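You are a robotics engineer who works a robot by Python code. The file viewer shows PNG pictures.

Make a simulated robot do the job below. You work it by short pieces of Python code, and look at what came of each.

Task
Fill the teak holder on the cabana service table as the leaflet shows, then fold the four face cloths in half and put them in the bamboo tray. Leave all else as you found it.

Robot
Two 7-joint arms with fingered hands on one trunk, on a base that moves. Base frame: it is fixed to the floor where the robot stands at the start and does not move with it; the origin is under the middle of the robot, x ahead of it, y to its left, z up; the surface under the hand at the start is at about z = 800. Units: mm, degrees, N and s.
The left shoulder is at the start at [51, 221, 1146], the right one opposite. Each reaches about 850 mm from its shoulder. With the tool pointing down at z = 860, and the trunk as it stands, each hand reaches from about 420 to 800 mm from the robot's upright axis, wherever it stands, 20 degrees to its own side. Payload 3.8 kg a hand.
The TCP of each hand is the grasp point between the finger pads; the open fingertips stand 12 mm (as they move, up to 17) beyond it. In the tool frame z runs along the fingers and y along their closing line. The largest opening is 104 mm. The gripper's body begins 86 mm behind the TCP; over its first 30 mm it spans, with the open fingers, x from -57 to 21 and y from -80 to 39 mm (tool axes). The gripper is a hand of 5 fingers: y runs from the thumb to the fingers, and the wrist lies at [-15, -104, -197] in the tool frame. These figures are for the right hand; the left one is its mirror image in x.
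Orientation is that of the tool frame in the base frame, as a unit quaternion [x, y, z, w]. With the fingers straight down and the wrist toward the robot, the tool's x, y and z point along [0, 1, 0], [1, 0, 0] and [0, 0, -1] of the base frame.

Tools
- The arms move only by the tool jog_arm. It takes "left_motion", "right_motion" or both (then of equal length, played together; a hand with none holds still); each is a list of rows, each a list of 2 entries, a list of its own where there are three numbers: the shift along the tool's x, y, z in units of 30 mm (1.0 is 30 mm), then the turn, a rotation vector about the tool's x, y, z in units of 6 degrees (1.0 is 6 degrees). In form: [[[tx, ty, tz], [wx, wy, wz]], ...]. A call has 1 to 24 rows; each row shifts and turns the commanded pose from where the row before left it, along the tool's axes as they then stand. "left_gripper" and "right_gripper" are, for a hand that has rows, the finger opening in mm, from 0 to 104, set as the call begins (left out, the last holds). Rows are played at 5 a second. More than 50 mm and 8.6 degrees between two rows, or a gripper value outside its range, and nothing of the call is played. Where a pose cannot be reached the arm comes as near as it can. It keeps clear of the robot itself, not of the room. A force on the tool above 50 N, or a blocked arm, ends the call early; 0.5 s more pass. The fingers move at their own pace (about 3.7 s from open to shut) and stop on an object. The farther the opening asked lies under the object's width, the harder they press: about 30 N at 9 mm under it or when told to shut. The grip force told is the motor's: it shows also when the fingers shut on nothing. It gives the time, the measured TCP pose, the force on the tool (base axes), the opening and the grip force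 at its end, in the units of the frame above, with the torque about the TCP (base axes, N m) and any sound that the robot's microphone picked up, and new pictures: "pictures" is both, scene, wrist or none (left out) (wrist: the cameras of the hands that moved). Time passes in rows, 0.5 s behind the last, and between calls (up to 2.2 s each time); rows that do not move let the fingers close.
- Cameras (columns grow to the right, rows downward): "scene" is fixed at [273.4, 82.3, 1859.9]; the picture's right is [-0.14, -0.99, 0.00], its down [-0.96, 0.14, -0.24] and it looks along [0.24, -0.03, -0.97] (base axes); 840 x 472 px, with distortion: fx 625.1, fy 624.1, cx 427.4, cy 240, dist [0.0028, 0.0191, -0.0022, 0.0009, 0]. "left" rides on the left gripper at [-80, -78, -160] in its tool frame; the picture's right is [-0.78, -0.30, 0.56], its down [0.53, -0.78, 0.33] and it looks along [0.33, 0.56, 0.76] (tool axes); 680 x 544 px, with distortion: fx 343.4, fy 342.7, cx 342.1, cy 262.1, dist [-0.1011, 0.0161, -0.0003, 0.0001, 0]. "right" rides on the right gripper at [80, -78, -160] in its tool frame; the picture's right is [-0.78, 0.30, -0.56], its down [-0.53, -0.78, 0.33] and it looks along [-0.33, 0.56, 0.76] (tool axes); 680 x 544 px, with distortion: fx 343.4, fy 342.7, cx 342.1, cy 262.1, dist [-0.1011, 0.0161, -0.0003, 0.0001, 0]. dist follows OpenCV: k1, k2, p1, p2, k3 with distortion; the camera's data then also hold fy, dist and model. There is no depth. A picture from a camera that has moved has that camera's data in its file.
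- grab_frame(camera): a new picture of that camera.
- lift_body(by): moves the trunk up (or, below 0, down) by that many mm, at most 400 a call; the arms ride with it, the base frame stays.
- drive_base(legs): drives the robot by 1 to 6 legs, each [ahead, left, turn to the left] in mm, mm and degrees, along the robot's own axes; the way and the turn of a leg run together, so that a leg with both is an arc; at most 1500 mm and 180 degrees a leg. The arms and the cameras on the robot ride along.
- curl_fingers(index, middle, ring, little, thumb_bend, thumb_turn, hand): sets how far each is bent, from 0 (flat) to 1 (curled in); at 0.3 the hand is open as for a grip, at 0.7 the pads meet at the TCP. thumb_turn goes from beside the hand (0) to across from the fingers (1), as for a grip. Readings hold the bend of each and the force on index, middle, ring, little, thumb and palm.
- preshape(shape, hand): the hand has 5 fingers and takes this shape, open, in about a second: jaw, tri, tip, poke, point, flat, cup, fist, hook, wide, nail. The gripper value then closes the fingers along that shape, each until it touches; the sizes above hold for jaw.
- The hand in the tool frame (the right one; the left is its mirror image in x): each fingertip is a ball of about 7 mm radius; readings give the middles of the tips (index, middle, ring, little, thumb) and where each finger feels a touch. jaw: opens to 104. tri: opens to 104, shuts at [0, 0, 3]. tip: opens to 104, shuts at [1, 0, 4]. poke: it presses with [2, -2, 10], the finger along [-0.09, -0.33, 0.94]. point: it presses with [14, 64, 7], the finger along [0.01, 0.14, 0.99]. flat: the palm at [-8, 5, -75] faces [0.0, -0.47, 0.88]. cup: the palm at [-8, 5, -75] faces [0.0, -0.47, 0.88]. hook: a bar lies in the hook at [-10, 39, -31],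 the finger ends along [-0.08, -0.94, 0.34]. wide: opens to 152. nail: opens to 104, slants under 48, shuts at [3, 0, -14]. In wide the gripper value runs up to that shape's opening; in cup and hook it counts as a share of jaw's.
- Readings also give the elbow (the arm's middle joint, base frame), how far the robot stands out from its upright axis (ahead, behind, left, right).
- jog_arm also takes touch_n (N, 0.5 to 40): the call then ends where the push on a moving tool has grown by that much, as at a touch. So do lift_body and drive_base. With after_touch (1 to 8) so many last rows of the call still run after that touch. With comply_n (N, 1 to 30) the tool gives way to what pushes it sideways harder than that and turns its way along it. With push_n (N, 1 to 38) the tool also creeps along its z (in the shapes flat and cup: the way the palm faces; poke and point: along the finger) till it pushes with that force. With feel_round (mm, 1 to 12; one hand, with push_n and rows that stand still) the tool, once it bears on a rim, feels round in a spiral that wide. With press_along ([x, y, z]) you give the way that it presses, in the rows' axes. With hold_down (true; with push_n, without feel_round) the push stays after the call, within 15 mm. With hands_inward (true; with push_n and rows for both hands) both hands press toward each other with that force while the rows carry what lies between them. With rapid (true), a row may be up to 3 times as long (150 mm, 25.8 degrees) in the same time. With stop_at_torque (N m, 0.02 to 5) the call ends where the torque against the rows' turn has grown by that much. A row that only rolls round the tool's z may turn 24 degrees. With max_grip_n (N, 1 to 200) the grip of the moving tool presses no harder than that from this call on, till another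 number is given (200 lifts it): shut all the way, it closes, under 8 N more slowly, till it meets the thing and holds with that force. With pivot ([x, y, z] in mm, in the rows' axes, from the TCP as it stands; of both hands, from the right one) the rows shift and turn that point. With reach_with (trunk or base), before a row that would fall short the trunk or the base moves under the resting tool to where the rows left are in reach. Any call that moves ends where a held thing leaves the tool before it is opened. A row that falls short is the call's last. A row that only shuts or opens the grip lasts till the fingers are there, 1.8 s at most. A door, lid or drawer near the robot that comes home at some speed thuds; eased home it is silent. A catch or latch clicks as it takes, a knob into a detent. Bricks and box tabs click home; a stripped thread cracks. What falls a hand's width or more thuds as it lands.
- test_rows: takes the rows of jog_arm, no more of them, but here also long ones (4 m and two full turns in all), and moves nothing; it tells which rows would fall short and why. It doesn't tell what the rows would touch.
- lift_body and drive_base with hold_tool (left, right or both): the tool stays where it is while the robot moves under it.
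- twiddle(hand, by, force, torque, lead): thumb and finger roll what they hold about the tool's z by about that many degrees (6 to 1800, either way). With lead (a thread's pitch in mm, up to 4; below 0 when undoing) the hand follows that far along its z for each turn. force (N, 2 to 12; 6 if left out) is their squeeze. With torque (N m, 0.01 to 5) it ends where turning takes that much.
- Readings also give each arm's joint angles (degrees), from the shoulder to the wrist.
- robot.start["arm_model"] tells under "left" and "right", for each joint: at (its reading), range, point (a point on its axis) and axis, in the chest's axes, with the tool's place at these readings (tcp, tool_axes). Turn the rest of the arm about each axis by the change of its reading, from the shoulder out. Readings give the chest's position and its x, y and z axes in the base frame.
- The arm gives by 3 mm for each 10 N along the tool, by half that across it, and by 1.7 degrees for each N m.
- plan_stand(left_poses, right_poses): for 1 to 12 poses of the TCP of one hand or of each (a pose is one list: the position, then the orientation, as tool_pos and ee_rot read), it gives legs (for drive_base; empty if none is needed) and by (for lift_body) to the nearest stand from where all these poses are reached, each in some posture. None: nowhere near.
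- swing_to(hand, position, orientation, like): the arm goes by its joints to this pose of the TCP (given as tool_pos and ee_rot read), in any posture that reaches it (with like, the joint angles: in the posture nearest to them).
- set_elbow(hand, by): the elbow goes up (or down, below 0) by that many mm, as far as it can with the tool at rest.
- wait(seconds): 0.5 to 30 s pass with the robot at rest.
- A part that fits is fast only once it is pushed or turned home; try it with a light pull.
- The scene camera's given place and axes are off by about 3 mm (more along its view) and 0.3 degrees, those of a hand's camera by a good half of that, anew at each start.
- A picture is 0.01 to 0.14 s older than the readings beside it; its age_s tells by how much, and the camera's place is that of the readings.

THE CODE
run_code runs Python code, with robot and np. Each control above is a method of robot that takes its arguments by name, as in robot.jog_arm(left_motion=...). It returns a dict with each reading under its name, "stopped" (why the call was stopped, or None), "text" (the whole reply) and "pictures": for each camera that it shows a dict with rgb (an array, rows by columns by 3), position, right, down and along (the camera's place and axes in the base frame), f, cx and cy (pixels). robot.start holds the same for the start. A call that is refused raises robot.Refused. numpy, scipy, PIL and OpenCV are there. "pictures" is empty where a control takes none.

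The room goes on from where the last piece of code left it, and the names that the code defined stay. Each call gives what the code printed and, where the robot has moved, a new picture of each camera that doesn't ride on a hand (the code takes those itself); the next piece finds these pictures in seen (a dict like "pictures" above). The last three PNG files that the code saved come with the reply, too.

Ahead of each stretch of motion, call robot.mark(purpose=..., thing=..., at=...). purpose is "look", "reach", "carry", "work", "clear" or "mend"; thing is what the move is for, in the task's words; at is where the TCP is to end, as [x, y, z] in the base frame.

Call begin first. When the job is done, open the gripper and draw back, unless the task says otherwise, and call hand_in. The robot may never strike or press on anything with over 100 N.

Request:
begin()

```text
The code runs in /workdir/runs/start0.
t: 0.0
left_tool_pos: [352.7, 387.7, 940.8]
left_ee_rot: [0.71, 0.704, -0.001, 0.003]
left_contact_force: [0.0, 0.0, 0.0]
left_moment: [0.0, 0.0, 0.0]
left_opening: 103.7
left_finger_force: 0.1
left_shape: jaw
left_bend: [0.3, 0.3, 0.3, 0.3, 0.3, 0.97]
left_finger forces: [0.0, 0.1, 0.1, 0.0, 0.0, 0.0]
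left_fingertips: [[-6.3, 58.5, 3.0], [11.1, 58.8, 3.9], [27.9, 60.1, -0.2], [43.6, 57.2, -19.2], [-0.6, -58.8, 2.3]]
left_joint angles: [-13.5, 37.2, 44.9, 140.1, 56.3, -93.9, 5.7]
left_elbow: [-11.0, 414.2, 934.0]
right_tool_pos: [590.3, 11.1, 1041.4]
right_ee_rot: [0.705, 0.709, 0.003, 0.001]
right_contact_force: [0.0, 0.0, 0.0]
right_moment: [0.0, 0.0, 0.0]
right_opening: 103.7
right_finger_force: 0.1
right_shape: jaw
right_bend: [0.3, 0.3, 0.3, 0.3, 0.3, 0.97]
right_finger forces: [0.1, 0.0, 0.1, 0.0, 0.0, 0.0]
right_fingertips: [[6.1, 58.3, 3.0], [-10.9, 59.2, 3.7], [-27.9, 58.7, -0.8], [-43.2, 57.4, -18.6], [0.0, -58.9, 2.1]]
right_joint angles: [88.1, 14.8, -62.0, 86.3, 43.9, -95.8, 57.1]
right_elbow: [338.0, -270.0, 1110.1]
trunk travel left (down, up): [-225.0, 232.0]
robot x, y, heading: [-2.0, 1.9, 0.2]
stands out: [670.0, 360.0, 480.0, 350.0]
chest position: [11.3, -0.2, 1151.7]
chest axes: [[0.9899, 0.0, -0.1416], [0.0, 1.0, -0.0001], [0.1416, 0.0001, 0.9899]]
at 0 s; pictures: scene
```

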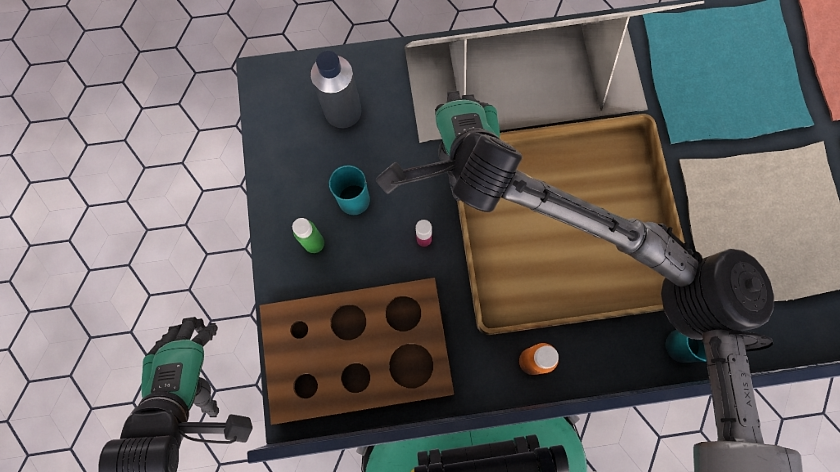

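```python
from PIL import Image
print(robot.start.keys())
for k,v in robot.start.items():
    if k not in ('pictures',): print(k, v if k!='text' else '')
P={}
for c in ['scene','left','right']:
    r=robot.grab_frame(camera=c)
    p=r['pictures'][c]; P[c]=p
    print(c,{k:v for k,v in p.items() if k!='rgb'})
    im=Image.fromarray(p['rgb']); im=im.resize((im.width*2,im.height*2),Image.LANCZOS); im.save(f'{c}0.png')
```

```text
dict_keys(['stopped', 'text', 't', 'left_tool_pos', 'left_ee_rot', 'left_contact_force', 'left_moment', 'left_opening', 'left_finger_force', 'left_shape', 'left_bend', 'left_finger forces', 'left_fingertips', 'left_joint angles', 'left_elbow', 'right_tool_pos', 'right_ee_rot', 'right_contact_force', 'right_moment', 'right_opening', 'right_finger_force', 'right_shape', 'right_bend', 'right_finger forces', 'right_fingertips', 'right_joint angles', 'right_elbow', 'trunk travel left (down, up)', 'robot x, y, heading', 'stands out', 'chest position', 'chest axes', 'pictures', 'arm_model'])
stopped None
text 
t 0.0
left_tool_pos [352.7, 387.7, 940.8]
left_ee_rot [0.71, 0.704, -0.001, 0.003]
left_contact_force [0.0, 0.0, 0.0]
left_moment [0.0, 0.0, 0.0]
left_opening 103.7
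left_finger_force 0.1
left_shape jaw
left_bend [0.3, 0.3, 0.3, 0.3, 0.3, 0.97]
left_finger forces [0.0, 0.1, 0.1, 0.0, 0.0, 0.0]
left_fingertips [[-6.3, 58.5, 3.0], [11.1, 58.8, 3.9], [27.9, 60.1, -0.2], [43.6, 57.2, -19.2], [-0.6, -58.8, 2.3]]
left_joint angles [-13.5, 37.2, 44.9, 140.1, 56.3, -93.9, 5.7]
left_elbow [-11.0, 414.2, 934.0]
right_tool_pos [590.3, 11.1, 1041.4]
right_ee_rot [0.705, 0.709, 0.003, 0.001]
right_contact_force [0.0, 0.0, 0.0]
right_moment [0.0, 0.0, 0.0]
right_opening 103.7
right_finger_force 0.1
right_shape jaw
right_bend [0.3, 0.3, 0.3, 0.3, 0.3, 0.97]
right_finger forces [0.1, 0.0, 0.1, 0.0, 0.0, 0.0]
right_fingertips [[6.1, 58.3, 3.0], [-10.9, 59.2, 3.7], [-27.9, 58.7, -0.8], [-43.2, 57.4, -18.6], [0.0, -58.9, 2.1]]
right_joint angles [88.1, 14.8, -62.0, 86.3, 43.9, -95.8, 57.1]
right_elbow [338.0, -270.0, 1110.1]
trunk travel left (down, up) [-225.0, 232.0]
robot x, y, heading [-2.0, 1.9, 0.2]
stands out [670.0, 360.0, 480.0, 350.0]
chest position [11.3, -0.2, 1151.7]
chest axes [[0.9899, 0.0, -0.1416], [0.0, 1.0, -0.0001], [0.1416, 0.0001, 0.9899]]
arm_model {'left': {'at': [-13.53, 37.19, 44.91, 140.13, 56.34, -93.9, 5.75], 'range': [[-66.0, 170.0], [-23.0, 147.0], [-147.0, 147.0], [2.0, 144.0], [-164.0, 164.0], [-115.0, 115.0], [-172.0, 172.0]], 'point': [[39.7, 152.0, 0.2], [39.7, 221.0, 0.3], [23.4, 274.0, -67.6], [8.7, 414.2, -218.5], [91.1, 427.5, -148.4], [235.7, 404.5, 19.8], [274.8, 404.0, -18.8]], 'axis': [[0.0, -1.0, -0.0001], [0.9723, 0.0, -0.2337], [0.1862, -0.6046, 0.7745], [0.5863, -0.5641, -0.5813], [-0.6483, 0.1035, -0.7543], [-0.0793, -0.9945, -0.0683], [-0.7114, 0.0084, 0.7027]], 'slides': [False, False, False, False, False, False, False], 'tcp': [367.5, 387.8, -160.1], 'tool_axes': [[0.009, 1.0, -0.0029], [0.9893, -0.0084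, 0.1453], [0.1453, -0.0042, -0.9894]]}, 'right': {'at': [88.08, 14.8, -62.05, 86.31, 43.86, -95.8, 57.11], 'range': [[-66.0, 170.0], [-23.0, 147.0], [-147.0, 147.0], [2.0, 144.0], [-164.0, 164.0], [-115.0, 115.0], [-172.0, 172.0]], 'point': [[39.7, -152.2, 0.2], [39.7, -221.2, 0.2], [124.4, -243.6, -2.6], [329.0, -270.5, 4.5], [388.9, -192.0, 50.7], [456.4, -5.5, 152.8], [495.5, -5.2, 114.2]], 'axis': [[0.0, -1.0, -0.0001], [-0.0332, 0.0001, -0.9994], [0.9663, -0.2554, -0.0322], [-0.0903, -0.4533, 0.8868], [0.3027, 0.8358, 0.458], [0.5924, -0.5414, 0.5966], [0.7122, 0.0058, -0.7019]], 'slides': [False, False, False, False, False, False, False], 'tcp': [588.5, 10.7, -26.9], 'tool_axes': [[-0.0055, 1.0, 0.0027], [0.9892, 0.005, 0.1464], [0.1464, 0.0035, -0.9892]]}}
scene {'position': array([ 273.4,   82.3, 1859.9]), 'right': array([-0.1442, -0.9895,  0.    ]), 'down': array([-0.9611,  0.1401, -0.238 ]), 'along': array([ 0.2355, -0.0343, -0.9713]), 'f': 625.1, 'cx': 427.4, 'cy': 240.0, 'fy': 624.1, 'dist': array([ 0.0028,  0.0191, -0.0022,  0.0009,  0.    ]), 'model': 'radial', 'age_s': 0.088}
left {'position': array([ 275.1,  309.2, 1100.7]), 'right': array([-0.2998, -0.7764, -0.5543]), 'down': array([-0.7703,  0.5399, -0.3394]), 'along': array([ 0.5628,  0.3252, -0.7599]), 'f': 343.4, 'cx': 342.1, 'cy': 262.1, 'fy': 342.7, 'dist': array([-1.011e-01,  1.610e-02, -3.000e-04,  1.000e-04,  0.000e+00]), 'model': 'radial', 'age_s': 0.04}
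right {'position': array([ 511.4,   89.8, 1203.4]), 'right': array([ 0.2961, -0.7762,  0.5566]), 'down': array([-0.7722, -0.5375, -0.3389]), 'along': array([ 0.5623, -0.3294, -0.7585]), 'f': 343.4, 'cx': 342.1, 'cy': 262.1, 'fy': 342.7, 'dist': array([-1.011e-01,  1.610e-02, -3.000e-04,  1.000e-04,  0.000e+00]), 'model': 'radial', 'age_s': 0.046}
at 0 s; pictures: scene0.png, left0.png, right0.png
```

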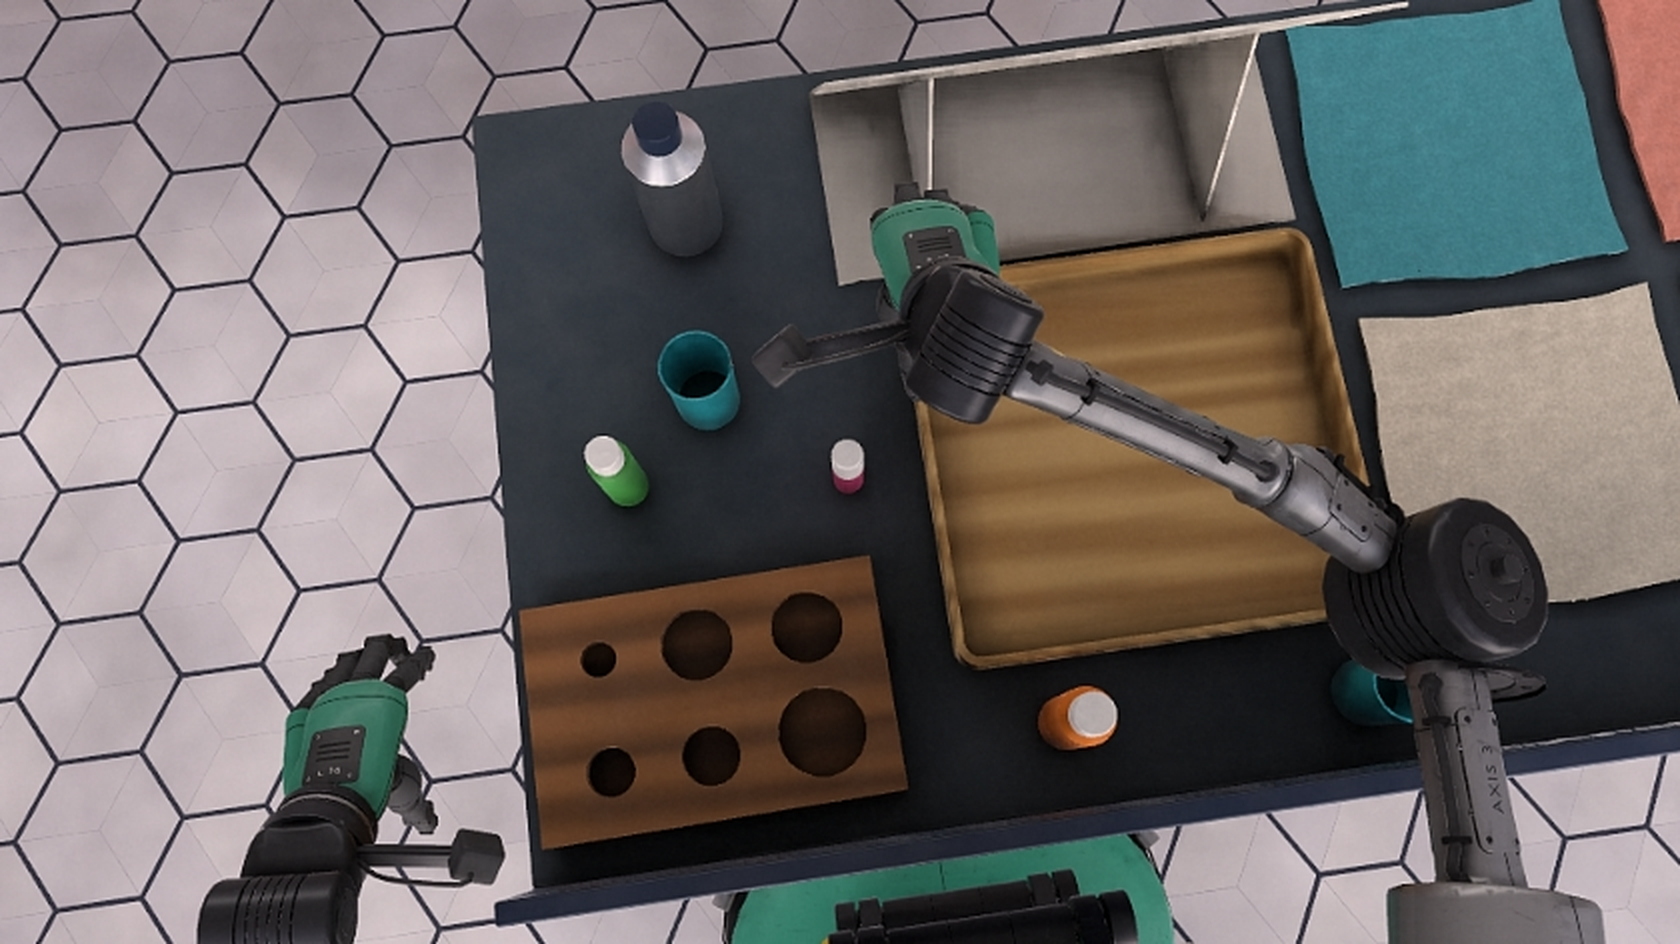

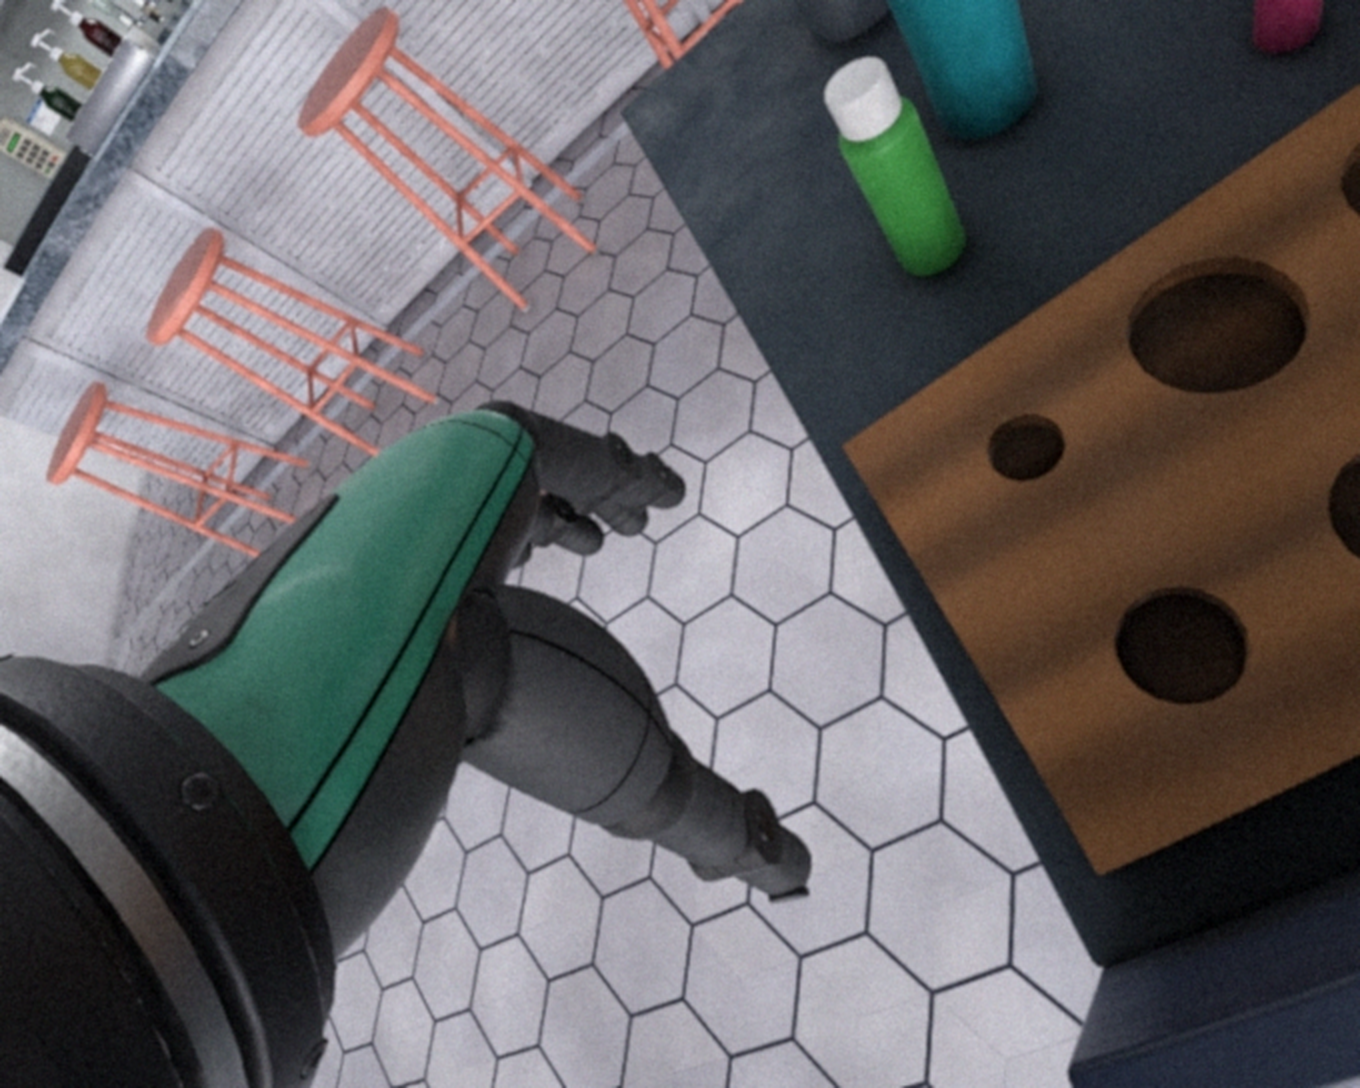

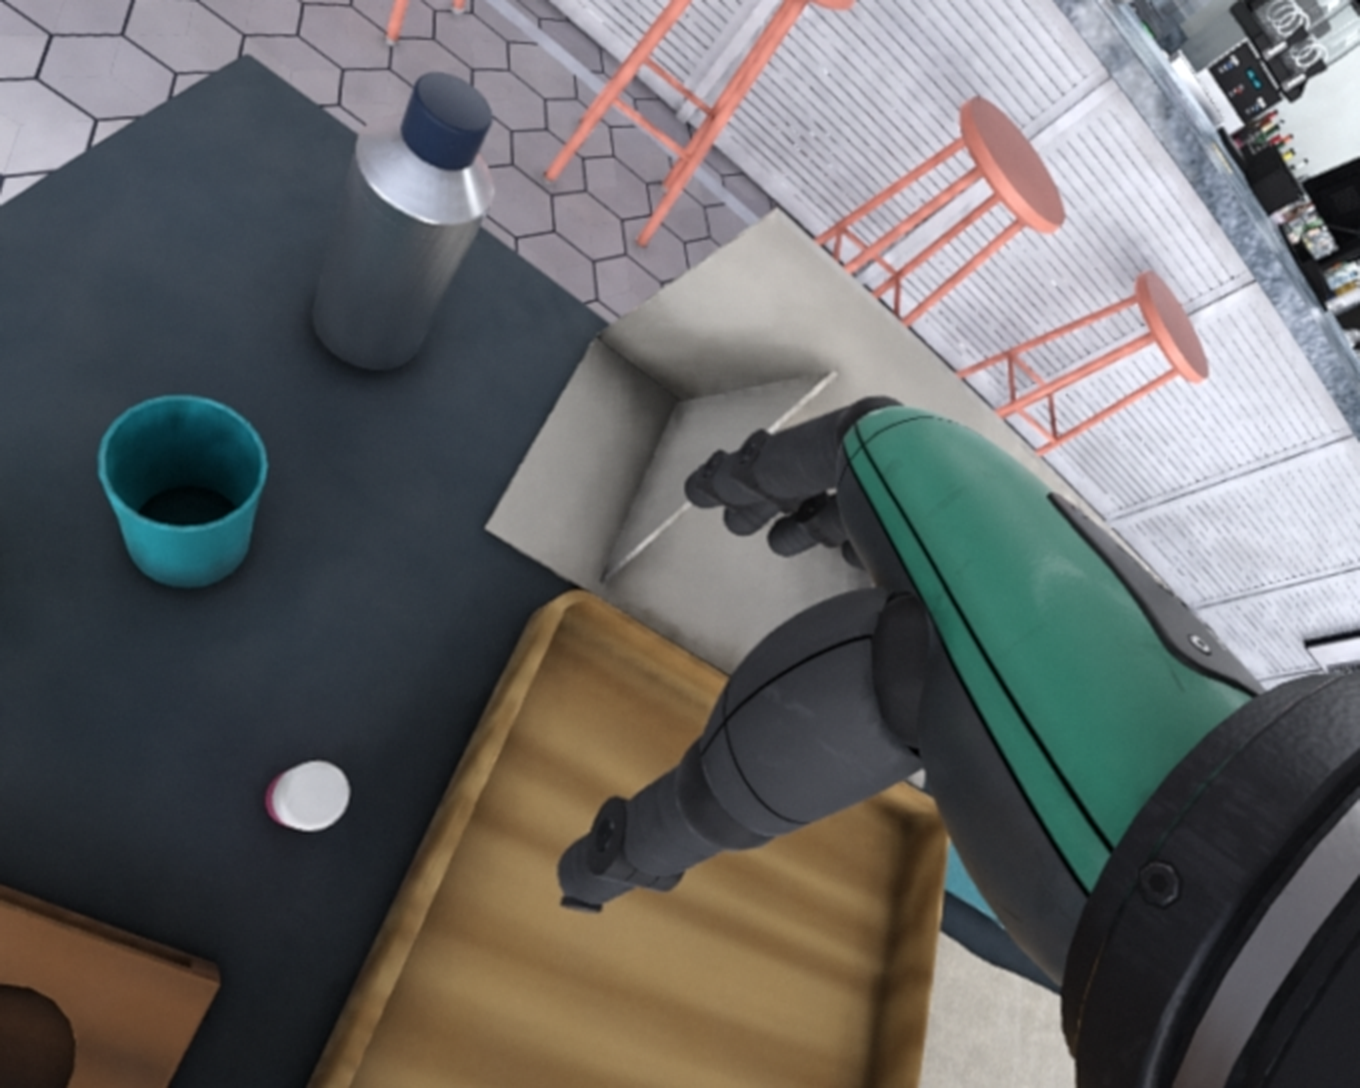

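```python
import cv2
from scipy.spatial.transform import Rotation as Rot
np.set_printoptions(precision=1,suppress=True,linewidth=160)
def Kof(p): return np.array([[p['f'],0,p['cx']],[0,p['fy'],p['cy']],[0,0,1.]])
def Rof(p): return np.stack([p['right'],p['down'],p['along']],1)
def ray(p,uv):
    x=cv2.undistortPointsIter(np.array([[uv]],float),Kof(p),np.array(p['dist']),None,None,(3,100,1e-9))[0,0]
    d=Rof(p)@np.array([x[0],x[1],1.]); return np.array(p['position'],float),d/np.linalg.norm(d)
def onz(p,uv,z):
    o,d=ray(p,uv); return o+d*(z-o[2])/d[2]
def proj(p,X):
    X=np.atleast_2d(np.array(X,float)); Xc=(X-p['position'])@Rof(p)
    uv,_=cv2.projectPoints(Xc,np.zeros(3),np.zeros(3),Kof(p),np.array(p['dist']))
    return uv[:,0,:]
def tri(obs):
    A=np.zeros((3,3));b=np.zeros(3);L=[]
    for p,uv in obs:
        o,d=ray(p,uv);M=np.eye(3)-np.outer(d,d);A+=M;b+=M@o;L.append((o,M))
    X=np.linalg.solve(A,b); return X,[round(float(np.linalg.norm(M@(X-o))),1) for o,M in L]
def crop(p,box,s,name,grid=20,gain=1.0):
    from PIL import ImageDraw
    a=p['rgb'] if isinstance(p,dict) else p
    if gain!=1.0: a=(255*(a/255.)**(1/gain)).astype(np.uint8)
    im=Image.fromarray(a).crop(box); im=im.resize((int(im.width*s),int(im.height*s)),Image.BICUBIC)
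    d=ImageDraw.Draw(im)
    if grid:
        for u in range((box[0]//grid+1)*grid,box[2],grid):
            x=(u-box[0]+.5)*s; d.line([(x,0),(x,8)],fill='yellow'); d.text((x+2,8),str(u),fill='yellow')
        for v in range((box[1]//grid+1)*grid,box[3],grid):
            y=(v-box[1]+.5)*s; d.line([(0,y),(8,y)],fill='yellow'); d.text((10,y-5),str(v),fill='yellow')
    if name: im.save(name)
    return im
S,L,Rr=P['scene'],P['left'],P['right']
h=lambda u,v:((u-.5)/2,(v-.5)/2)
print('table far left',tri([(S,h(474,117)),(L,h(622,110)),(Rr,h(246,55))]))
print('stand base near left',tri([(S,h(838,285)),(Rr,h(486,527))]))
print('stand top left',tri([(S,h(812,93)),(Rr,h(776,210))]))
print('holder far-left',tri([(S,h(520,610)),(L,h(843,446))]))
print('holder near-left',tri([(S,h(541,848)),(L,h(1101,875))]))
print('holder far-right',tri([(S,h(869,556)),(Rr,h(218,968))]))
print('green cap',tri([(S,h(604,453)),(L,h(858,82))]))
print('pink cap',tri([(S,h(848,454)),(Rr,h(314,795))]))
print('flask cap',tri([(S,h(655,120)),(Rr,h(452,100))]))
print('cup rim',tri([(S,h(696,366)),(Rr,h(183,461))]))
for n,uv in dict(nl=(535,887),nr=(1680,715),stand_nr=(1295,220),teal1=(1342,287),teal2=(1627,251),teal3=(1287,30),b1=(1360,320),b2=(1647,284),tr1=(965,668),tr2=(1305,230)).items(): print(n,onz(S,h(*uv),800))
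crop(S,(380,0,740,160),4,'a.png',gain=1.3)
```

```text
table far left (array([917.1, 348.9, 812.6]), [5.7, 7.5, 9.5])
stand base near left (array([725.7,  37.4, 778.9]), [5.4, 5.4])
stand top left (array([ 742.5,   45.3, 1077.9]), [0.8, 0.8])
holder far-left (array([451.4, 333.8, 843.1]), [0.5, 0.5])
holder near-left (array([263.3, 332.9, 839.8]), [1.4, 1.4])
holder far-right (array([456.8,  49.2, 825.8]), [5.4, 5.4])
green cap (array([553.2, 240.7, 913.6]), [0.2, 0.2])
pink cap (array([533.1,  54.9, 877.1]), [4.8, 4.8])
flask cap (array([780.8, 167.4, 999.7]), [6.0, 6.0])
cup rim (array([595.9, 156.7, 964.5]), [0.0, 0.0])
nl [231.8 350.4 800. ]
nr [ 232.2 -602.6  800. ]
stand_nr [ 715.7 -389.6  800. ]
teal1 [ 645.1 -416.7  800. ]
teal2 [ 641.  -678.8  800. ]
teal3 [ 908.6 -425.8  800. ]
b1 [ 611.8 -425.3  800. ]
b2 [ 607.2 -687.3  800. ]
tr1 [355.9 -23.  800. ]
tr2 [ 704.6 -396.4  800. ]
at 0 s; pictures: a.png
```

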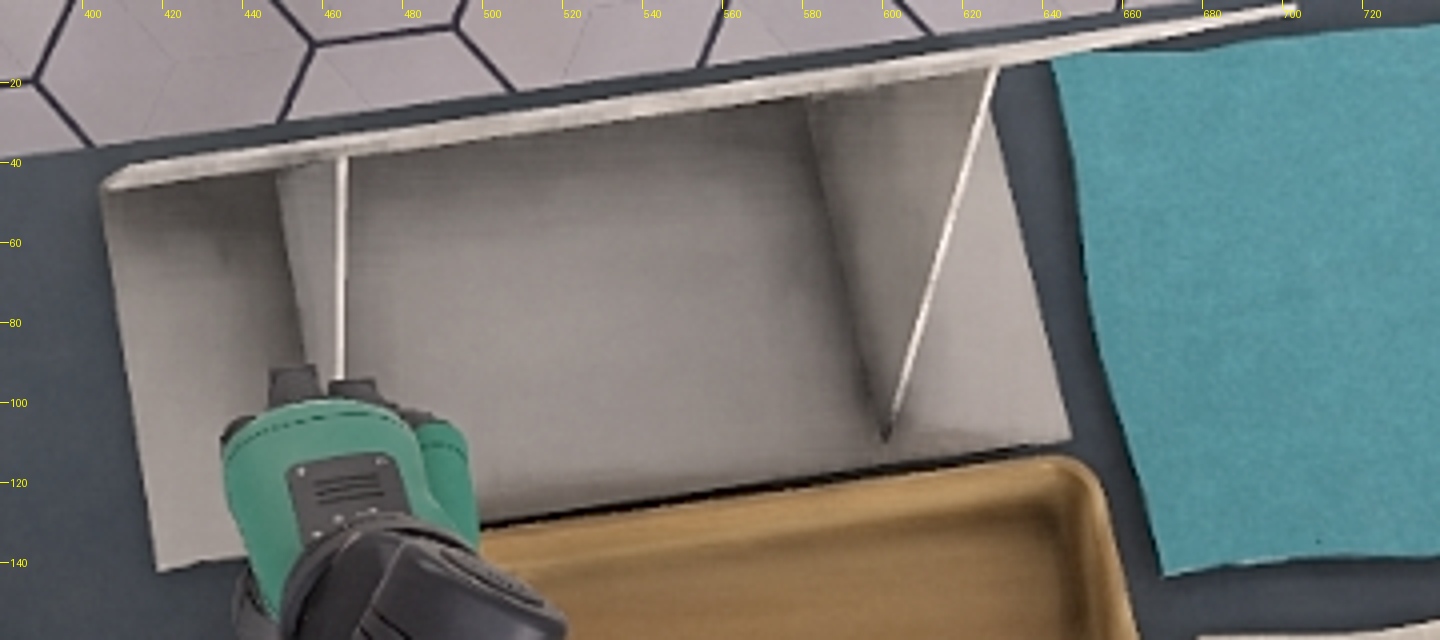

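```python
from scipy.optimize import least_squares
AM=robot.start['arm_model']; st=robot.start
def chest(r): return np.array(r['chest position'],float), np.array(r['chest axes'],float).T
def fk_chest(hand,q,full=False):
    m=AM[hand]; R=np.eye(3); t=np.zeros(3); pts=[]
    for i in range(7):
        a=np.array(m['axis'][i]);a=a/np.linalg.norm(a);p=np.array(m['point'][i])
        pts.append(R@p+t)
        Ri=Rot.from_rotvec(a*np.radians(q[i]-m['at'][i])).as_matrix()
        t=R@(p-Ri@p)+t; R=R@Ri
    out=(R@np.array(m['tcp'])+t, R@np.array(m['tool_axes']).T)
    return out+(np.array(pts),) if full else out
def fk(hand,q,ch,full=False):
    o=fk_chest(hand,q,True); c,C=ch
    out=(C@o[0]+c, C@o[1])
    return out+(o[2]@C.T+c,) if full else out
ch0=chest(st)
for hd in ['left','right']:
    p,R,pts=fk(hd,st[hd+'_joint angles'],ch0,True); print(p,st[hd+'_tool_pos']); print(pts)
print('rail', tri([(S,h(497,905)),(L,h(1070,1075))]))
print('table near-left', tri([(S,h(535,887)),(L,h(1102,966))]))
print('stand far-left', tri([(S,h(812,97)),(Rr,h(603,338))]), onz(Rr,h(603,338),803))
print('gusset top', tri([(S,h(931,80)),(Rr,h(835,373))]))
for z in (900,1100,1300,1500):
  for x in (850,900,950,1000,1050):
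    r=robot.plan_stand(right_poses=[[x,-200,z,0.707,0.707,0,0]]) if False else None
import inspect
try:
    print(robot.plan_stand(right_poses=[[850,-200,1200,0.707,0.707,0,0]]))
except Exception as e: print(e)
```

```text
[352.6 387.9 941.2] [352.7, 387.7, 940.8]
[[  50.6  151.8 1146.3]
 [  50.6  220.8 1146.4]
 [  24.9  273.8 1081.4]
 [ -10.9  414.   934.1]
 [  80.6  427.3  991.9]
 [ 247.5  404.4 1137.9]
 [ 280.8  403.9 1094.2]]
[ 590.1   10.5 1042.2] [590.3, 11.1, 1041.4]
[[  50.6 -152.4 1146.3]
 [  50.6 -221.4 1146.3]
 [ 134.1 -243.8 1131.6]
 [ 337.6 -270.7 1109.7]
 [ 403.5 -192.3 1147.1]
 [ 484.8   -5.8 1238.7]
 [ 518.    -5.5 1195. ]]
rail (array([226. , 360.4, 876.7]), [0.3, 0.3])
table near-left (array([232.1, 355.8, 774.5]), [1.6, 1.6])
stand far-left (array([889.7,  38.6, 827.3]), [5.8, 5.8]) [915.5  41.4 803. ]
gusset top (array([ 784. ,  -45.4, 1009.9]), [5.1, 5.1])
{'stopped': None, 'text': 'legs: [[0.0, -150.0, 0.0], [0.0, 0.0, 90.0]]\nby: 200.0', 'legs': [[0.0, -150.0, 0.0], [0.0, 0.0, 90.0]], 'by': 200.0, 'pictures': {}}
at 0 s; pictures: scene
```

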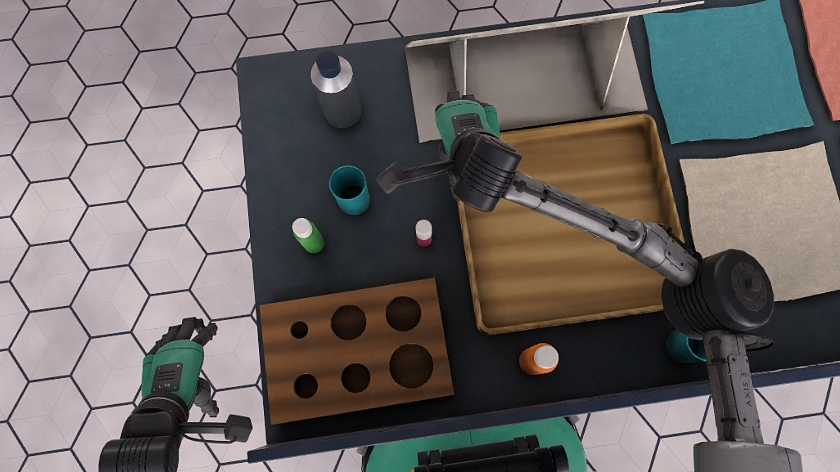

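```python
from scipy.optimize import minimize
def qR(q): return Rot.from_quat(q).as_matrix()
CAM={}
for hd in ['left','right']:
    Rt=qR(st[hd+'_ee_rot']); CAM[hd]=(Rt.T@(P[hd]['position']-np.array(st[hd+'_tool_pos'])), Rt.T@Rof(P[hd]))
    print(CAM[hd][0]); print(np.round(CAM[hd][1],3).tolist())
def camat(hd,p,R):
    c=dict(P[hd]); c['position']=p+R@CAM[hd][0]; M=R@CAM[hd][1]; c['right'],c['down'],c['along']=M.T; return c
panel=np.array([[745,42,1080],[745,-388,1080],[905,-388,803],[905,42,803.]])
def area(uv): x,y=uv.T; return 0.5*(x@np.roll(y,-1)-y@np.roll(x,-1))
def ev(q,dz,hd='right'):
    p,R,pts=fk(hd,q,(ch0[0]+[0,0,dz],ch0[1]),True)
    c=camat(hd,p,R); Xc=(panel-c['position'])@Rof(c)
    z=np.maximum(Xc[:,2],30); uv=Xc[:,:2]/z[:,None]*343+[342,262]
    return p,R,pts,c,uv
rng=np.array(AM['right']['range'])
for dz in (0,120,230):
    best=None
    for k in range(12):
        q0=np.array([100,10,-60,20,40,-60,50.])+np.random.RandomState(k).randn(7)*[10,5,40,5,60,30,60]
        def cost(q):
            p,R,pts,c,uv=ev(q,dz)
            n=np.array([.866,0,.5]);v=c['position']-panel.mean(0);d=np.linalg.norm(v)
            J=-(v@n)/d/d*1e5
            J+=0.02*(np.sum(np.maximum(0,20-uv)**2)+np.sum(np.maximum(0,uv[:,1]-520)**2)+np.sum(np.maximum(0,uv[:,0]-(640-np.clip(uv[:,1]-100,0,100)*3.4))**2))
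            for t in ([0,-68,11],[0,74,11],[-58,60,0],[20,60,11]):
                X=p+R@np.array(t); J+=0.05*max(0,1120-X[2])**2*(X[0]>700)
            return J
        r=minimize(cost,np.clip(q0,rng[:,0]+8,rng[:,1]-8),bounds=list(zip(rng[:,0]+8,rng[:,1]-8)),method='L-BFGS-B')
        if best is None or r.fun<best.fun: best=r
    p,R,pts,c,uv=ev(best.x,dz); print(dz,best.fun,best.x,p,c['position'],uv.tolist(),area(uv))
```

```text
[ -80.1  -76.5 -159.7]
[[-0.776, 0.535, 0.334], [-0.295, -0.776, 0.558], [0.558, 0.334, 0.76]]
[  79.6  -77.5 -162.2]
[[-0.776, -0.534, -0.335], [0.295, -0.777, 0.556], [-0.557, 0.333, 0.761]]
0 -68.99051880379433 [118.1   8.7 -90.4  28.   83.5 -85.6 113.3] [ 740.3 -141.  1162.8] [ 730.3 -165.8 1357.6] [[220.5389072382364, 520.0880836377229], [484.54867528949865, 57.72872118901961], [343.8478204120329, 131.11793009489446], [212.84170031718264, 354.027550944601]] -34574.80855090538
120 -89.19150580748239 [105.8   4.7 -80.3  10.9  91.7 -70.   96. ] [ 781.1 -127.7 1186.8] [ 770.3 -207.2 1366.3] [[296.07759978482693, 448.204056265604], [640.1640657894272, 19.732495451975808], [437.84928922106394, 70.78638497056062], [288.2977416685613, 291.26141525667526]] -47152.72748266772
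230 -93.53510220186693 [ 93.    1.3 -31.   11.   39.4 -75.8  92.6] [ 752.9 -132.4 1178.1] [ 776.6 -197.3 1362.2] [[238.51239762696048, 435.81153543930157], [567.1048357102461, 19.80996813478089], [379.285664585539, 52.55233288298797], [223.88506161270936, 274.96576039930835]] -47811.51123084905
at 0 s; pictures: none, as the robot has not moved
```

```python
from scipy.spatial.transform import Slerp
from scipy.interpolate import PchipInterpolator
cur=dict(st)
KEYS=['tool_pos','contact_force','moment','opening','finger_force','finger forces','joint angles']
def upd(r,hands=('left','right'),show=True):
    for k,v in r.items():
        if k not in('pictures','text'): cur[k]=v
    if show:
        print('t',r.get('t'),'stopped:',r.get('stopped'),'| base',cur['robot x, y, heading'],'chest',cur['chest position'])
        for hd in hands: print(' ',hd,{k:cur[hd+'_'+k] for k in KEYS})
        for k in r:
            if 'sound' in k or 'heard' in k: print('  SOUND',k,r[k])
    return r
def pose(hd): return np.array(cur[hd+'_tool_pos'],float), qR(cur[hd+'_ee_rot'])
def Rz(a): return Rot.from_euler('z',a,degrees=True).as_matrix()
def Ry(a): return Rot.from_euler('y',a,degrees=True).as_matrix()
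def Rx(a): return Rot.from_euler('x',a,degrees=True).as_matrix()
RD=np.array([[0,1,0],[1,0,0],[0,0,-1.]]).T
def ori(yaw=0,pitch=0,roll=0):
    # yaw about the vertical; pitch>0 swings the fingers from straight down toward the tool's +y
    return Rz(yaw)@Ry(-pitch)@Rx(roll)@RD
def ang(A,B): return np.degrees(Rot.from_matrix(A.T@B).magnitude())
def dense(p0,R0,wps,rnd=25.):
    ps=[np.array(p0,float)]+[np.array(w[0],float) for w in wps]; Rs=[R0]+[w[1] for w in wps]
    seg=[max(np.linalg.norm(ps[i+1]-ps[i]),ang(Rs[i],Rs[i+1])*5.8,1e-3) for i in range(len(wps))]
    s=np.r_[0,np.cumsum(seg)]; n=max(int(s[-1]),20); u=np.linspace(0,s[-1],n+1)
    X=np.stack([np.interp(u,s,np.array(ps)[:,k]) for k in range(3)],1)
    Q=Slerp(s,Rot.from_matrix(Rs))(np.clip(u,0,s[-1])).as_quat()
    for i in range(1,len(Q)):
        if Q[i]@Q[i-1]<0: Q[i]*=-1
    if rnd and len(wps)>1:
        Y=np.c_[X,Q]; Z=Y.copy(); w=int(rnd*n/s[-1])
        for i in range(n+1):
            k=min(w,i,n-i); Z[i]=Y[i-k:i+k+1].mean(0)
        X,Q=Z[:,:3],Z[:,3:]
    return X,Rot.from_quat(Q),s[-1]
def prof(n,ease=True):
    w=np.ones(n)
    if ease and n>=4: w[0]=w[-1]=.45; w[1]=min(w[1],.85); w[-2]=.85
    return np.r_[0,np.cumsum(w)]/w.sum()
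def nrows(Ls,step,ease=True):
    n=1
    while np.diff(prof(n,ease)).max()*Ls>step: n+=1
    return n
def sample(X,Q,n,ease=True):
    f=prof(n,ease)*(len(X)-1); sl=Slerp(np.arange(len(X)),Q)
    return [(np.array([np.interp(a,np.arange(len(X)),X[:,k]) for k in range(3)]),sl(min(a,len(X)-1)).as_matrix()) for a in f]
def torows(pp):
    return [[(pp[i][1].T@(pp[i+1][0]-pp[i][0])/30).round(5).tolist(),(Rot.from_matrix(pp[i][1].T@pp[i+1][1]).as_rotvec(degrees=True)/6).round(5).tolist()] for i in range(len(pp)-1)]
ZR=[[0,0,0],[0,0,0]]
def plan(W,step=45,rnd=25,n=None,ease=True,start=None):
    D={hd:dense(*(start[hd] if start else pose(hd)),w,rnd) for hd,w in W.items()}
    n=n or max(nrows(d[2],step,ease) for d in D.values())
    return {hd:sample(d[0],d[1],n,ease) for hd,d in D.items()}
def test(W,**k):
    pp=plan(W,**k); r=robot.test_rows(**{hd+'_motion':torows(v)[:24] for hd,v in pp.items()}); print(len(list(pp.values())[0])-1,'rows:',r['text']); return r
PIC=[]
def go(W,step=45,rnd=25,n=None,grip=None,hold=0,ease=True,pictures='none',show=True,**kw):
    pp=plan(W,step,rnd,n,ease); rows={hd:torows(v)+[ZR]*hold for hd,v in pp.items()}
    N=len(list(rows.values())[0]); 
    for i in range(0,N,24):
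        a={hd+'_motion':v[i:i+24] for hd,v in rows.items()}
        if grip and i==0: a.update({hd+'_gripper':g for hd,g in grip.items()})
        r=robot.jog_arm(**a,pictures=pictures if i+24>=N else 'none',**kw)
        upd(r,W.keys(),show and (i+24>=N or bool(r['stopped'])))
        if r['stopped']: break
    return r
def grab(c,name=None,s=2):
    p=robot.grab_frame(camera=c)['pictures'][c]; PIC.append((c,p))
    if name: im=Image.fromarray(p['rgb']); im.resize((int(im.width*s),int(im.height*s)),Image.LANCZOS).save(name)
    return p
robot.mark(purpose='look',thing='leaflet',at=[770,-135,1185])
r=upd(robot.lift_body(by=120)); print(r['text'])
```

```text
t 2.1 stopped: None | base [-2.0, 1.9, 0.2] chest [-19.2, 0.2, 1273.2]
  left {'tool_pos': [352.8, 387.8, 1059.6], 'contact_force': [-0.3, -0.1, 0.0], 'moment': [0.01, -0.04, 0.01], 'opening': 103.7, 'finger_force': 0.0, 'finger forces': [0.0, 0.1, 0.1, 0.1, 0.0, 0.1], 'joint angles': [-12.7, 38.4, 37.3, 135.3, 52.0, -93.8, 5.9]}
  right {'tool_pos': [590.9, 10.7, 1160.3], 'contact_force': [-0.4, 0.0, 0.0], 'moment': [0.01, -0.06, 0.01], 'opening': 103.7, 'finger_force': 0.1, 'finger forces': [0.1, 0.1, 0.0, 0.0, 0.0, 0.0], 'joint angles': [70.9, 3.6, -44.3, 78.2, 24.3, -98.7, 42.5]}
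t: 2.1
left_tool_pos: [352.8, 387.8, 1059.6]
left_ee_rot: [0.71, 0.704, -0.001, 0.002]
left_contact_force: [-0.3, -0.1, 0.0]
left_moment: [0.01, -0.04, 0.01]
left_opening: 103.7
left_finger_force: 0.0
left_shape: jaw
left_bend: [0.3, 0.3, 0.3, 0.3, 0.3, 0.97]
left_finger forces: [0.0, 0.1, 0.1, 0.1, 0.0, 0.1]
left_fingertips: [[-6.3, 58.5, 3.0], [11.1, 58.8, 3.9], [27.9, 60.1, -0.2], [43.6, 57.2, -19.2], [-0.6, -58.8, 2.3]]
left_joint angles: [-12.7, 38.4, 37.3, 135.3, 52.0, -93.8, 5.9]
left_elbow: [-13.1, 415.9, 1054.8]
right_tool_pos: [590.9, 10.7, 1160.3]
right_ee_rot: [0.705, 0.709, 0.003, 0.002]
right_contact_force: [-0.4, 0.0, 0.0]
right_moment: [0.01, -0.06, 0.01]
right_opening: 103.7
right_finger_force: 0.1
right_shape: jaw
right_bend: [0.3, 0.3, 0.3, 0.3, 0.3, 0.97]
right_finger forces: [0.1, 0.1, 0.0, 0.0, 0.0, 0.0]
right_fingertips: [[6.1, 58.3, 3.0], [-10.9, 59.2, 3.7], [-27.9, 58.7, -0.8], [-43.2, 57.4, -18.6], [0.0, -58.9, 2.1]]
right_joint angles: [70.9, 3.6, -44.3, 78.2, 24.3, -98.7, 42.5]
right_elbow: [301.0, -219.1, 1187.0]
trunk travel left (down, up): [-345.0, 112.0]
robot x, y, heading: [-2.0, 1.9, 0.2]
stands out: [670.0, 360.0, 490.0, 310.0]
chest position: [-19.2, 0.2, 1273.2]
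chest axes: [[0.9994, 0.0, -0.0354], [0.0, 1.0, -0.0001], [0.0354, 0.0001, 0.9994]]
at 2 s; pictures: scene
```

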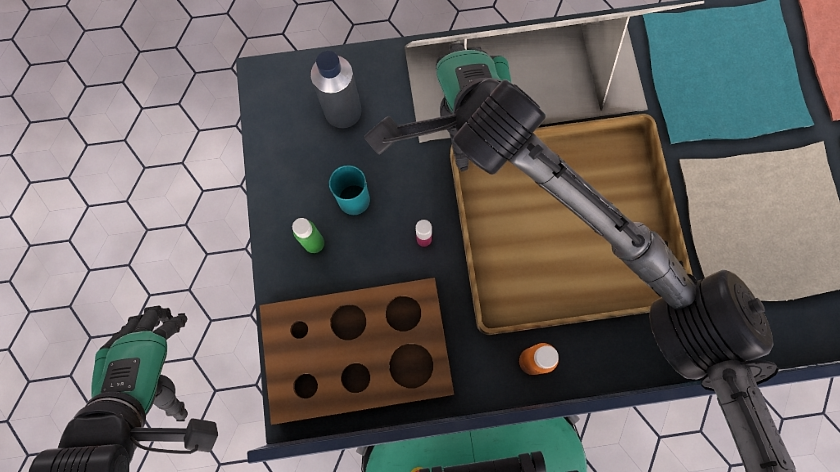

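```python
L1=grab('left','a.png'); R1=grab('right','b.png'); S1=seen['scene']
ch0=chest(cur); p0,R0=pose('right')
res=[]
for k in range(16):
    q0=np.array([100,10,-60,20,40,-60,50.])+np.random.RandomState(k).randn(7)*[10,5,30,5,40,20,40]
    def cost(q):
        p,R,pts,c,uv=ev(q,0)
        n=np.array([.866,0,.5]);v=c['position']-panel.mean(0);d=np.linalg.norm(v)
        J=-(v@n)/d/d*1e5+0.02*ang(R0,R)
        J+=0.02*(np.sum(np.maximum(0,25-uv)**2)+np.sum(np.maximum(0,uv[:,1]-520)**2)+np.sum(np.maximum(0,uv[:,0]-(640-np.clip(uv[:,1]-100,0,100)*3.4))**2))
        for t in ([0,-68,11],[0,74,11],[-58,60,0],[20,60,11]):
            X=p+R@np.array(t); J+=0.05*max(0,1125-X[2])**2
        return J
    lo=rng[:,0]+8; lo[3]=16
    r=minimize(cost,np.clip(q0,lo,rng[:,1]-8),bounds=list(zip(lo,rng[:,1]-8)),method='L-BFGS-B'); res.append(r)
res.sort(key=lambda r:r.fun)
for r in res[:4]:
    p,R,pts,c,uv=ev(r.x,0); print(r.fun,r.x,p,ang(R0,R),c['position'],uv.round().tolist(),area(uv))
pL,RL=ev(res[0].x,0)[:2]; print(RL.round(2).tolist())
test({'right':[(pL,RL)]});
```

```text
-70.85074747850864 [ 101.   -10.7   91.    16.    89.2   70.1 -102.6] [ 749.8 -165.7 1178.5] 82.97403071557245 [ 738.5 -185.9 1373.8] [[180.0, 520.0], [515.0, 134.0], [374.0, 162.0], [206.0, 349.0]] -34583.266317646456
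-70.82087646804004 [ 92.7  -0.1 -14.8  16.   11.7 -77.7  87. ] [ 749.9 -165.6 1178.6] 82.99479117717345 [ 738.4 -185.9 1373.9] [[181.0, 520.0], [516.0, 134.0], [374.0, 162.0], [207.0, 349.0]] -34560.07862005374
-70.81565375623777 [ 95.2   4.  -47.5  16.   43.6 -75.7  90.9] [ 749.9 -165.6 1178.6] 82.99524725353581 [ 738.4 -185.9 1373.9] [[181.0, 520.0], [516.0, 134.0], [374.0, 162.0], [207.0, 349.0]] -34557.20938530227
-70.81342263874552 [ 97.    5.3 -62.9  16.   58.5 -74.1  92.2] [ 749.9 -165.6 1178.6] 82.9946865311401 [ 738.4 -185.9 1373.9] [[181.0, 520.0], [516.0, 134.0], [374.0, 162.0], [207.0, 349.0]] -34556.08050114877
[[0.87, 0.37, 0.32], [0.13, -0.81, 0.57], [0.47, -0.46, -0.75]]
13 rows: every row is in reach
right fingertips at the last pose, as now bent (base frame): [[776.0, -210.0, 1153.0], [762.0, -213.0, 1144.0], [746.0, -217.0, 1139.0], [726.0, -228.0, 1147.0], [728.0, -117.0, 1205.0]]
at 2 s; pictures: scene, a.png, b.png
```

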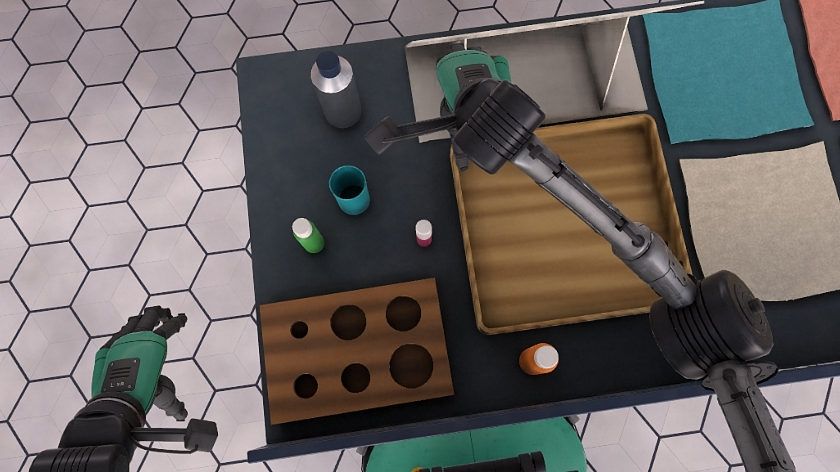

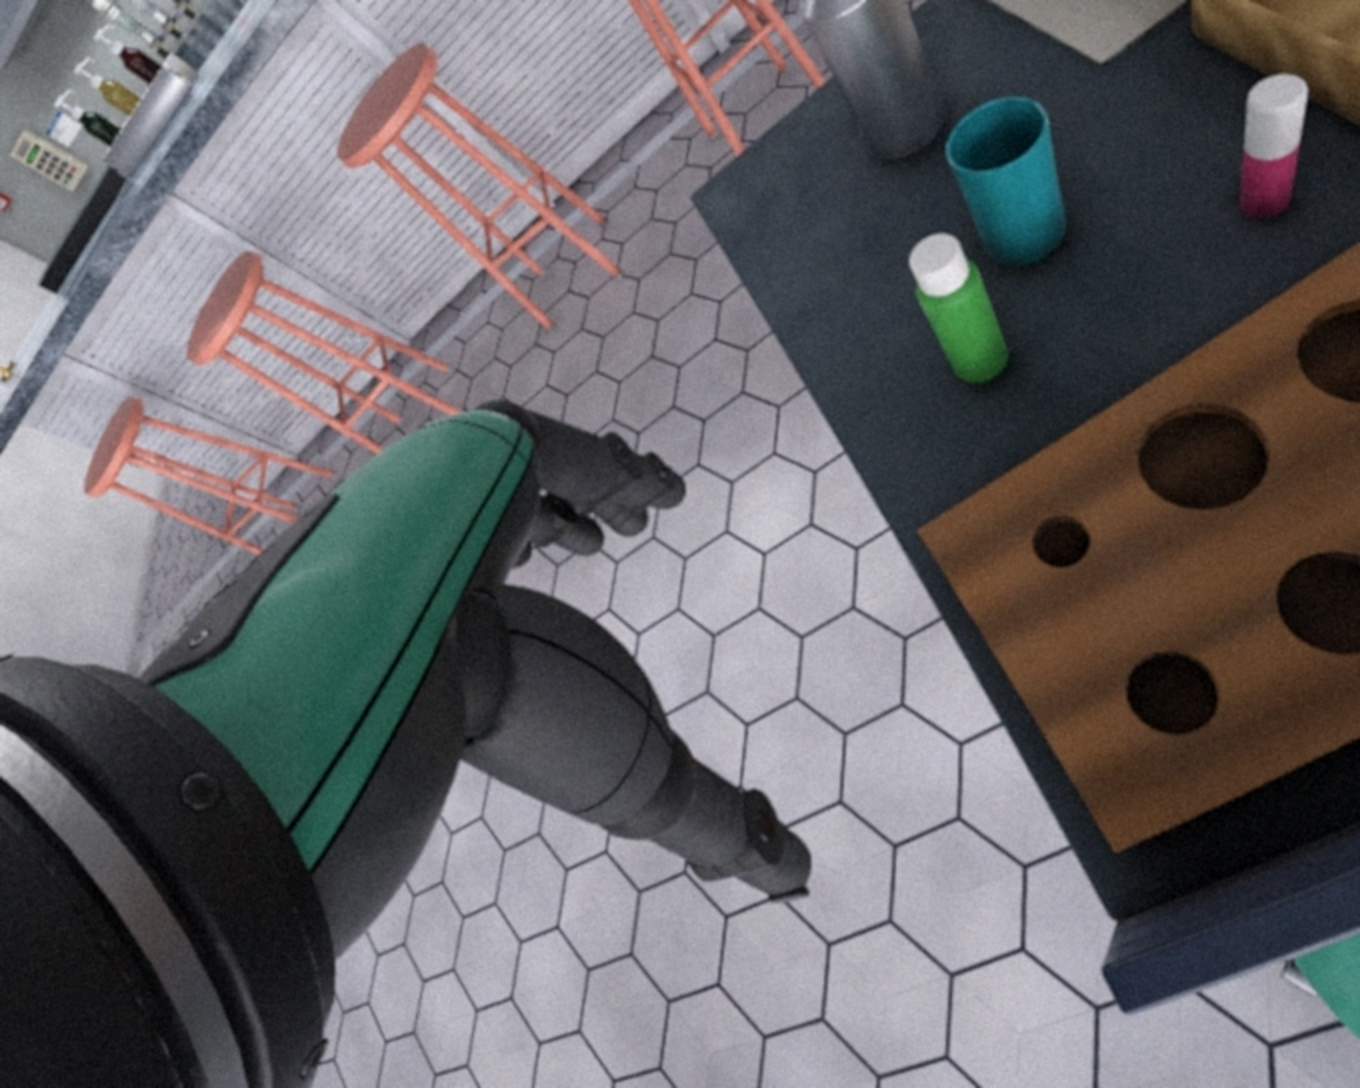

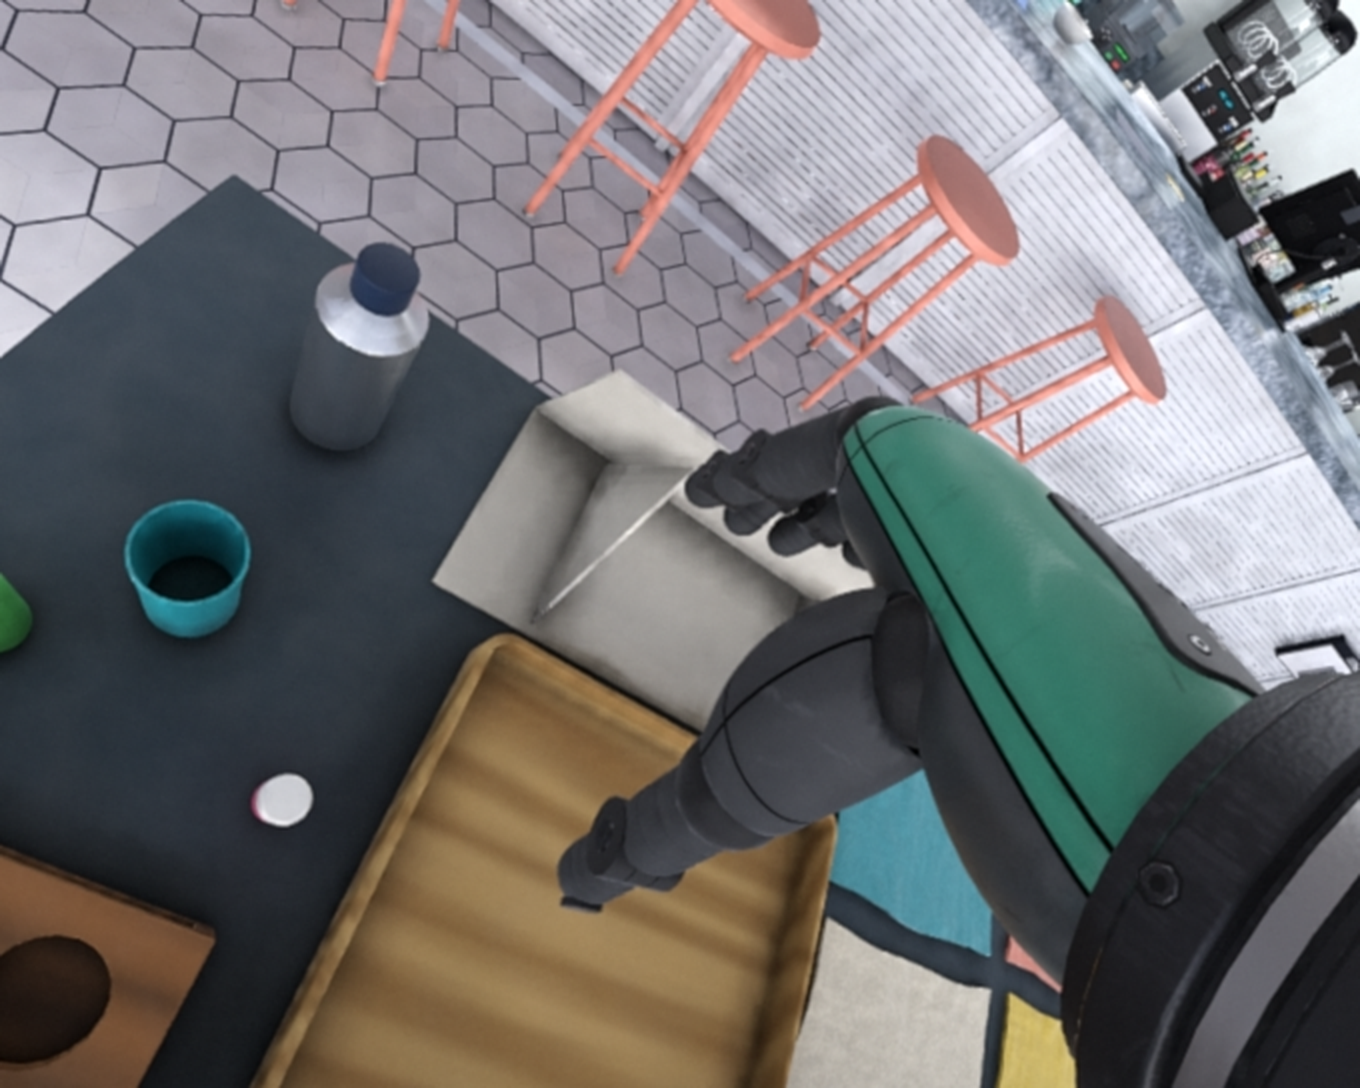

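```python
top,_=tri([(Rr,h(776,210)),(R1,h(620,370)),(S,h(812,93))]); print(top,_)
assert top[2]<1100
robot.mark(purpose='look',thing='leaflet',at=pL.round().tolist())
r=go({'right':[(pL,RL)]})
R2=grab('right','a.png')
def rectify(p,quad,size):
    W,H=size; u,v=np.meshgrid(np.linspace(0,1,W),np.linspace(0,1,H))
    a,b,c,d=[np.array(q,float) for q in quad]
    X=(a*(1-u)[...,None]+b*u[...,None])*(1-v)[...,None]+(d*(1-u)[...,None]+c*u[...,None])*v[...,None]
    uv=proj(p,X.reshape(-1,3)).reshape(H,W,2).astype(np.float32)
    return cv2.remap(p['rgb'],uv[...,0],uv[...,1],cv2.INTER_CUBIC)
Image.fromarray(rectify(R2,[[730,-420,1106],[730,70,1106],[920,70,777],[920,-420,777]],(1225,950))).save('b.png')
```

```text
[ 744.1   45.3 1078.5] [1.3, 2.9, 2.0]
t 5.4 stopped: None | base [-2.0, 1.9, 0.2] chest [-19.7, -0.1, 1274.0]
  right {'tool_pos': [749.1, -166.4, 1179.1], 'contact_force': [-0.2, -0.4, -0.1], 'moment': [0.05, 0.04, -0.01], 'opening': 103.7, 'finger_force': 0.0, 'finger forces': [0.0, 0.0, 0.1, 0.0, 0.0, 0.1], 'joint angles': [93.0, 2.6, -31.1, 17.4, 27.7, -77.7, 89.4]}
at 5 s; pictures: scene, a.png, b.png
```

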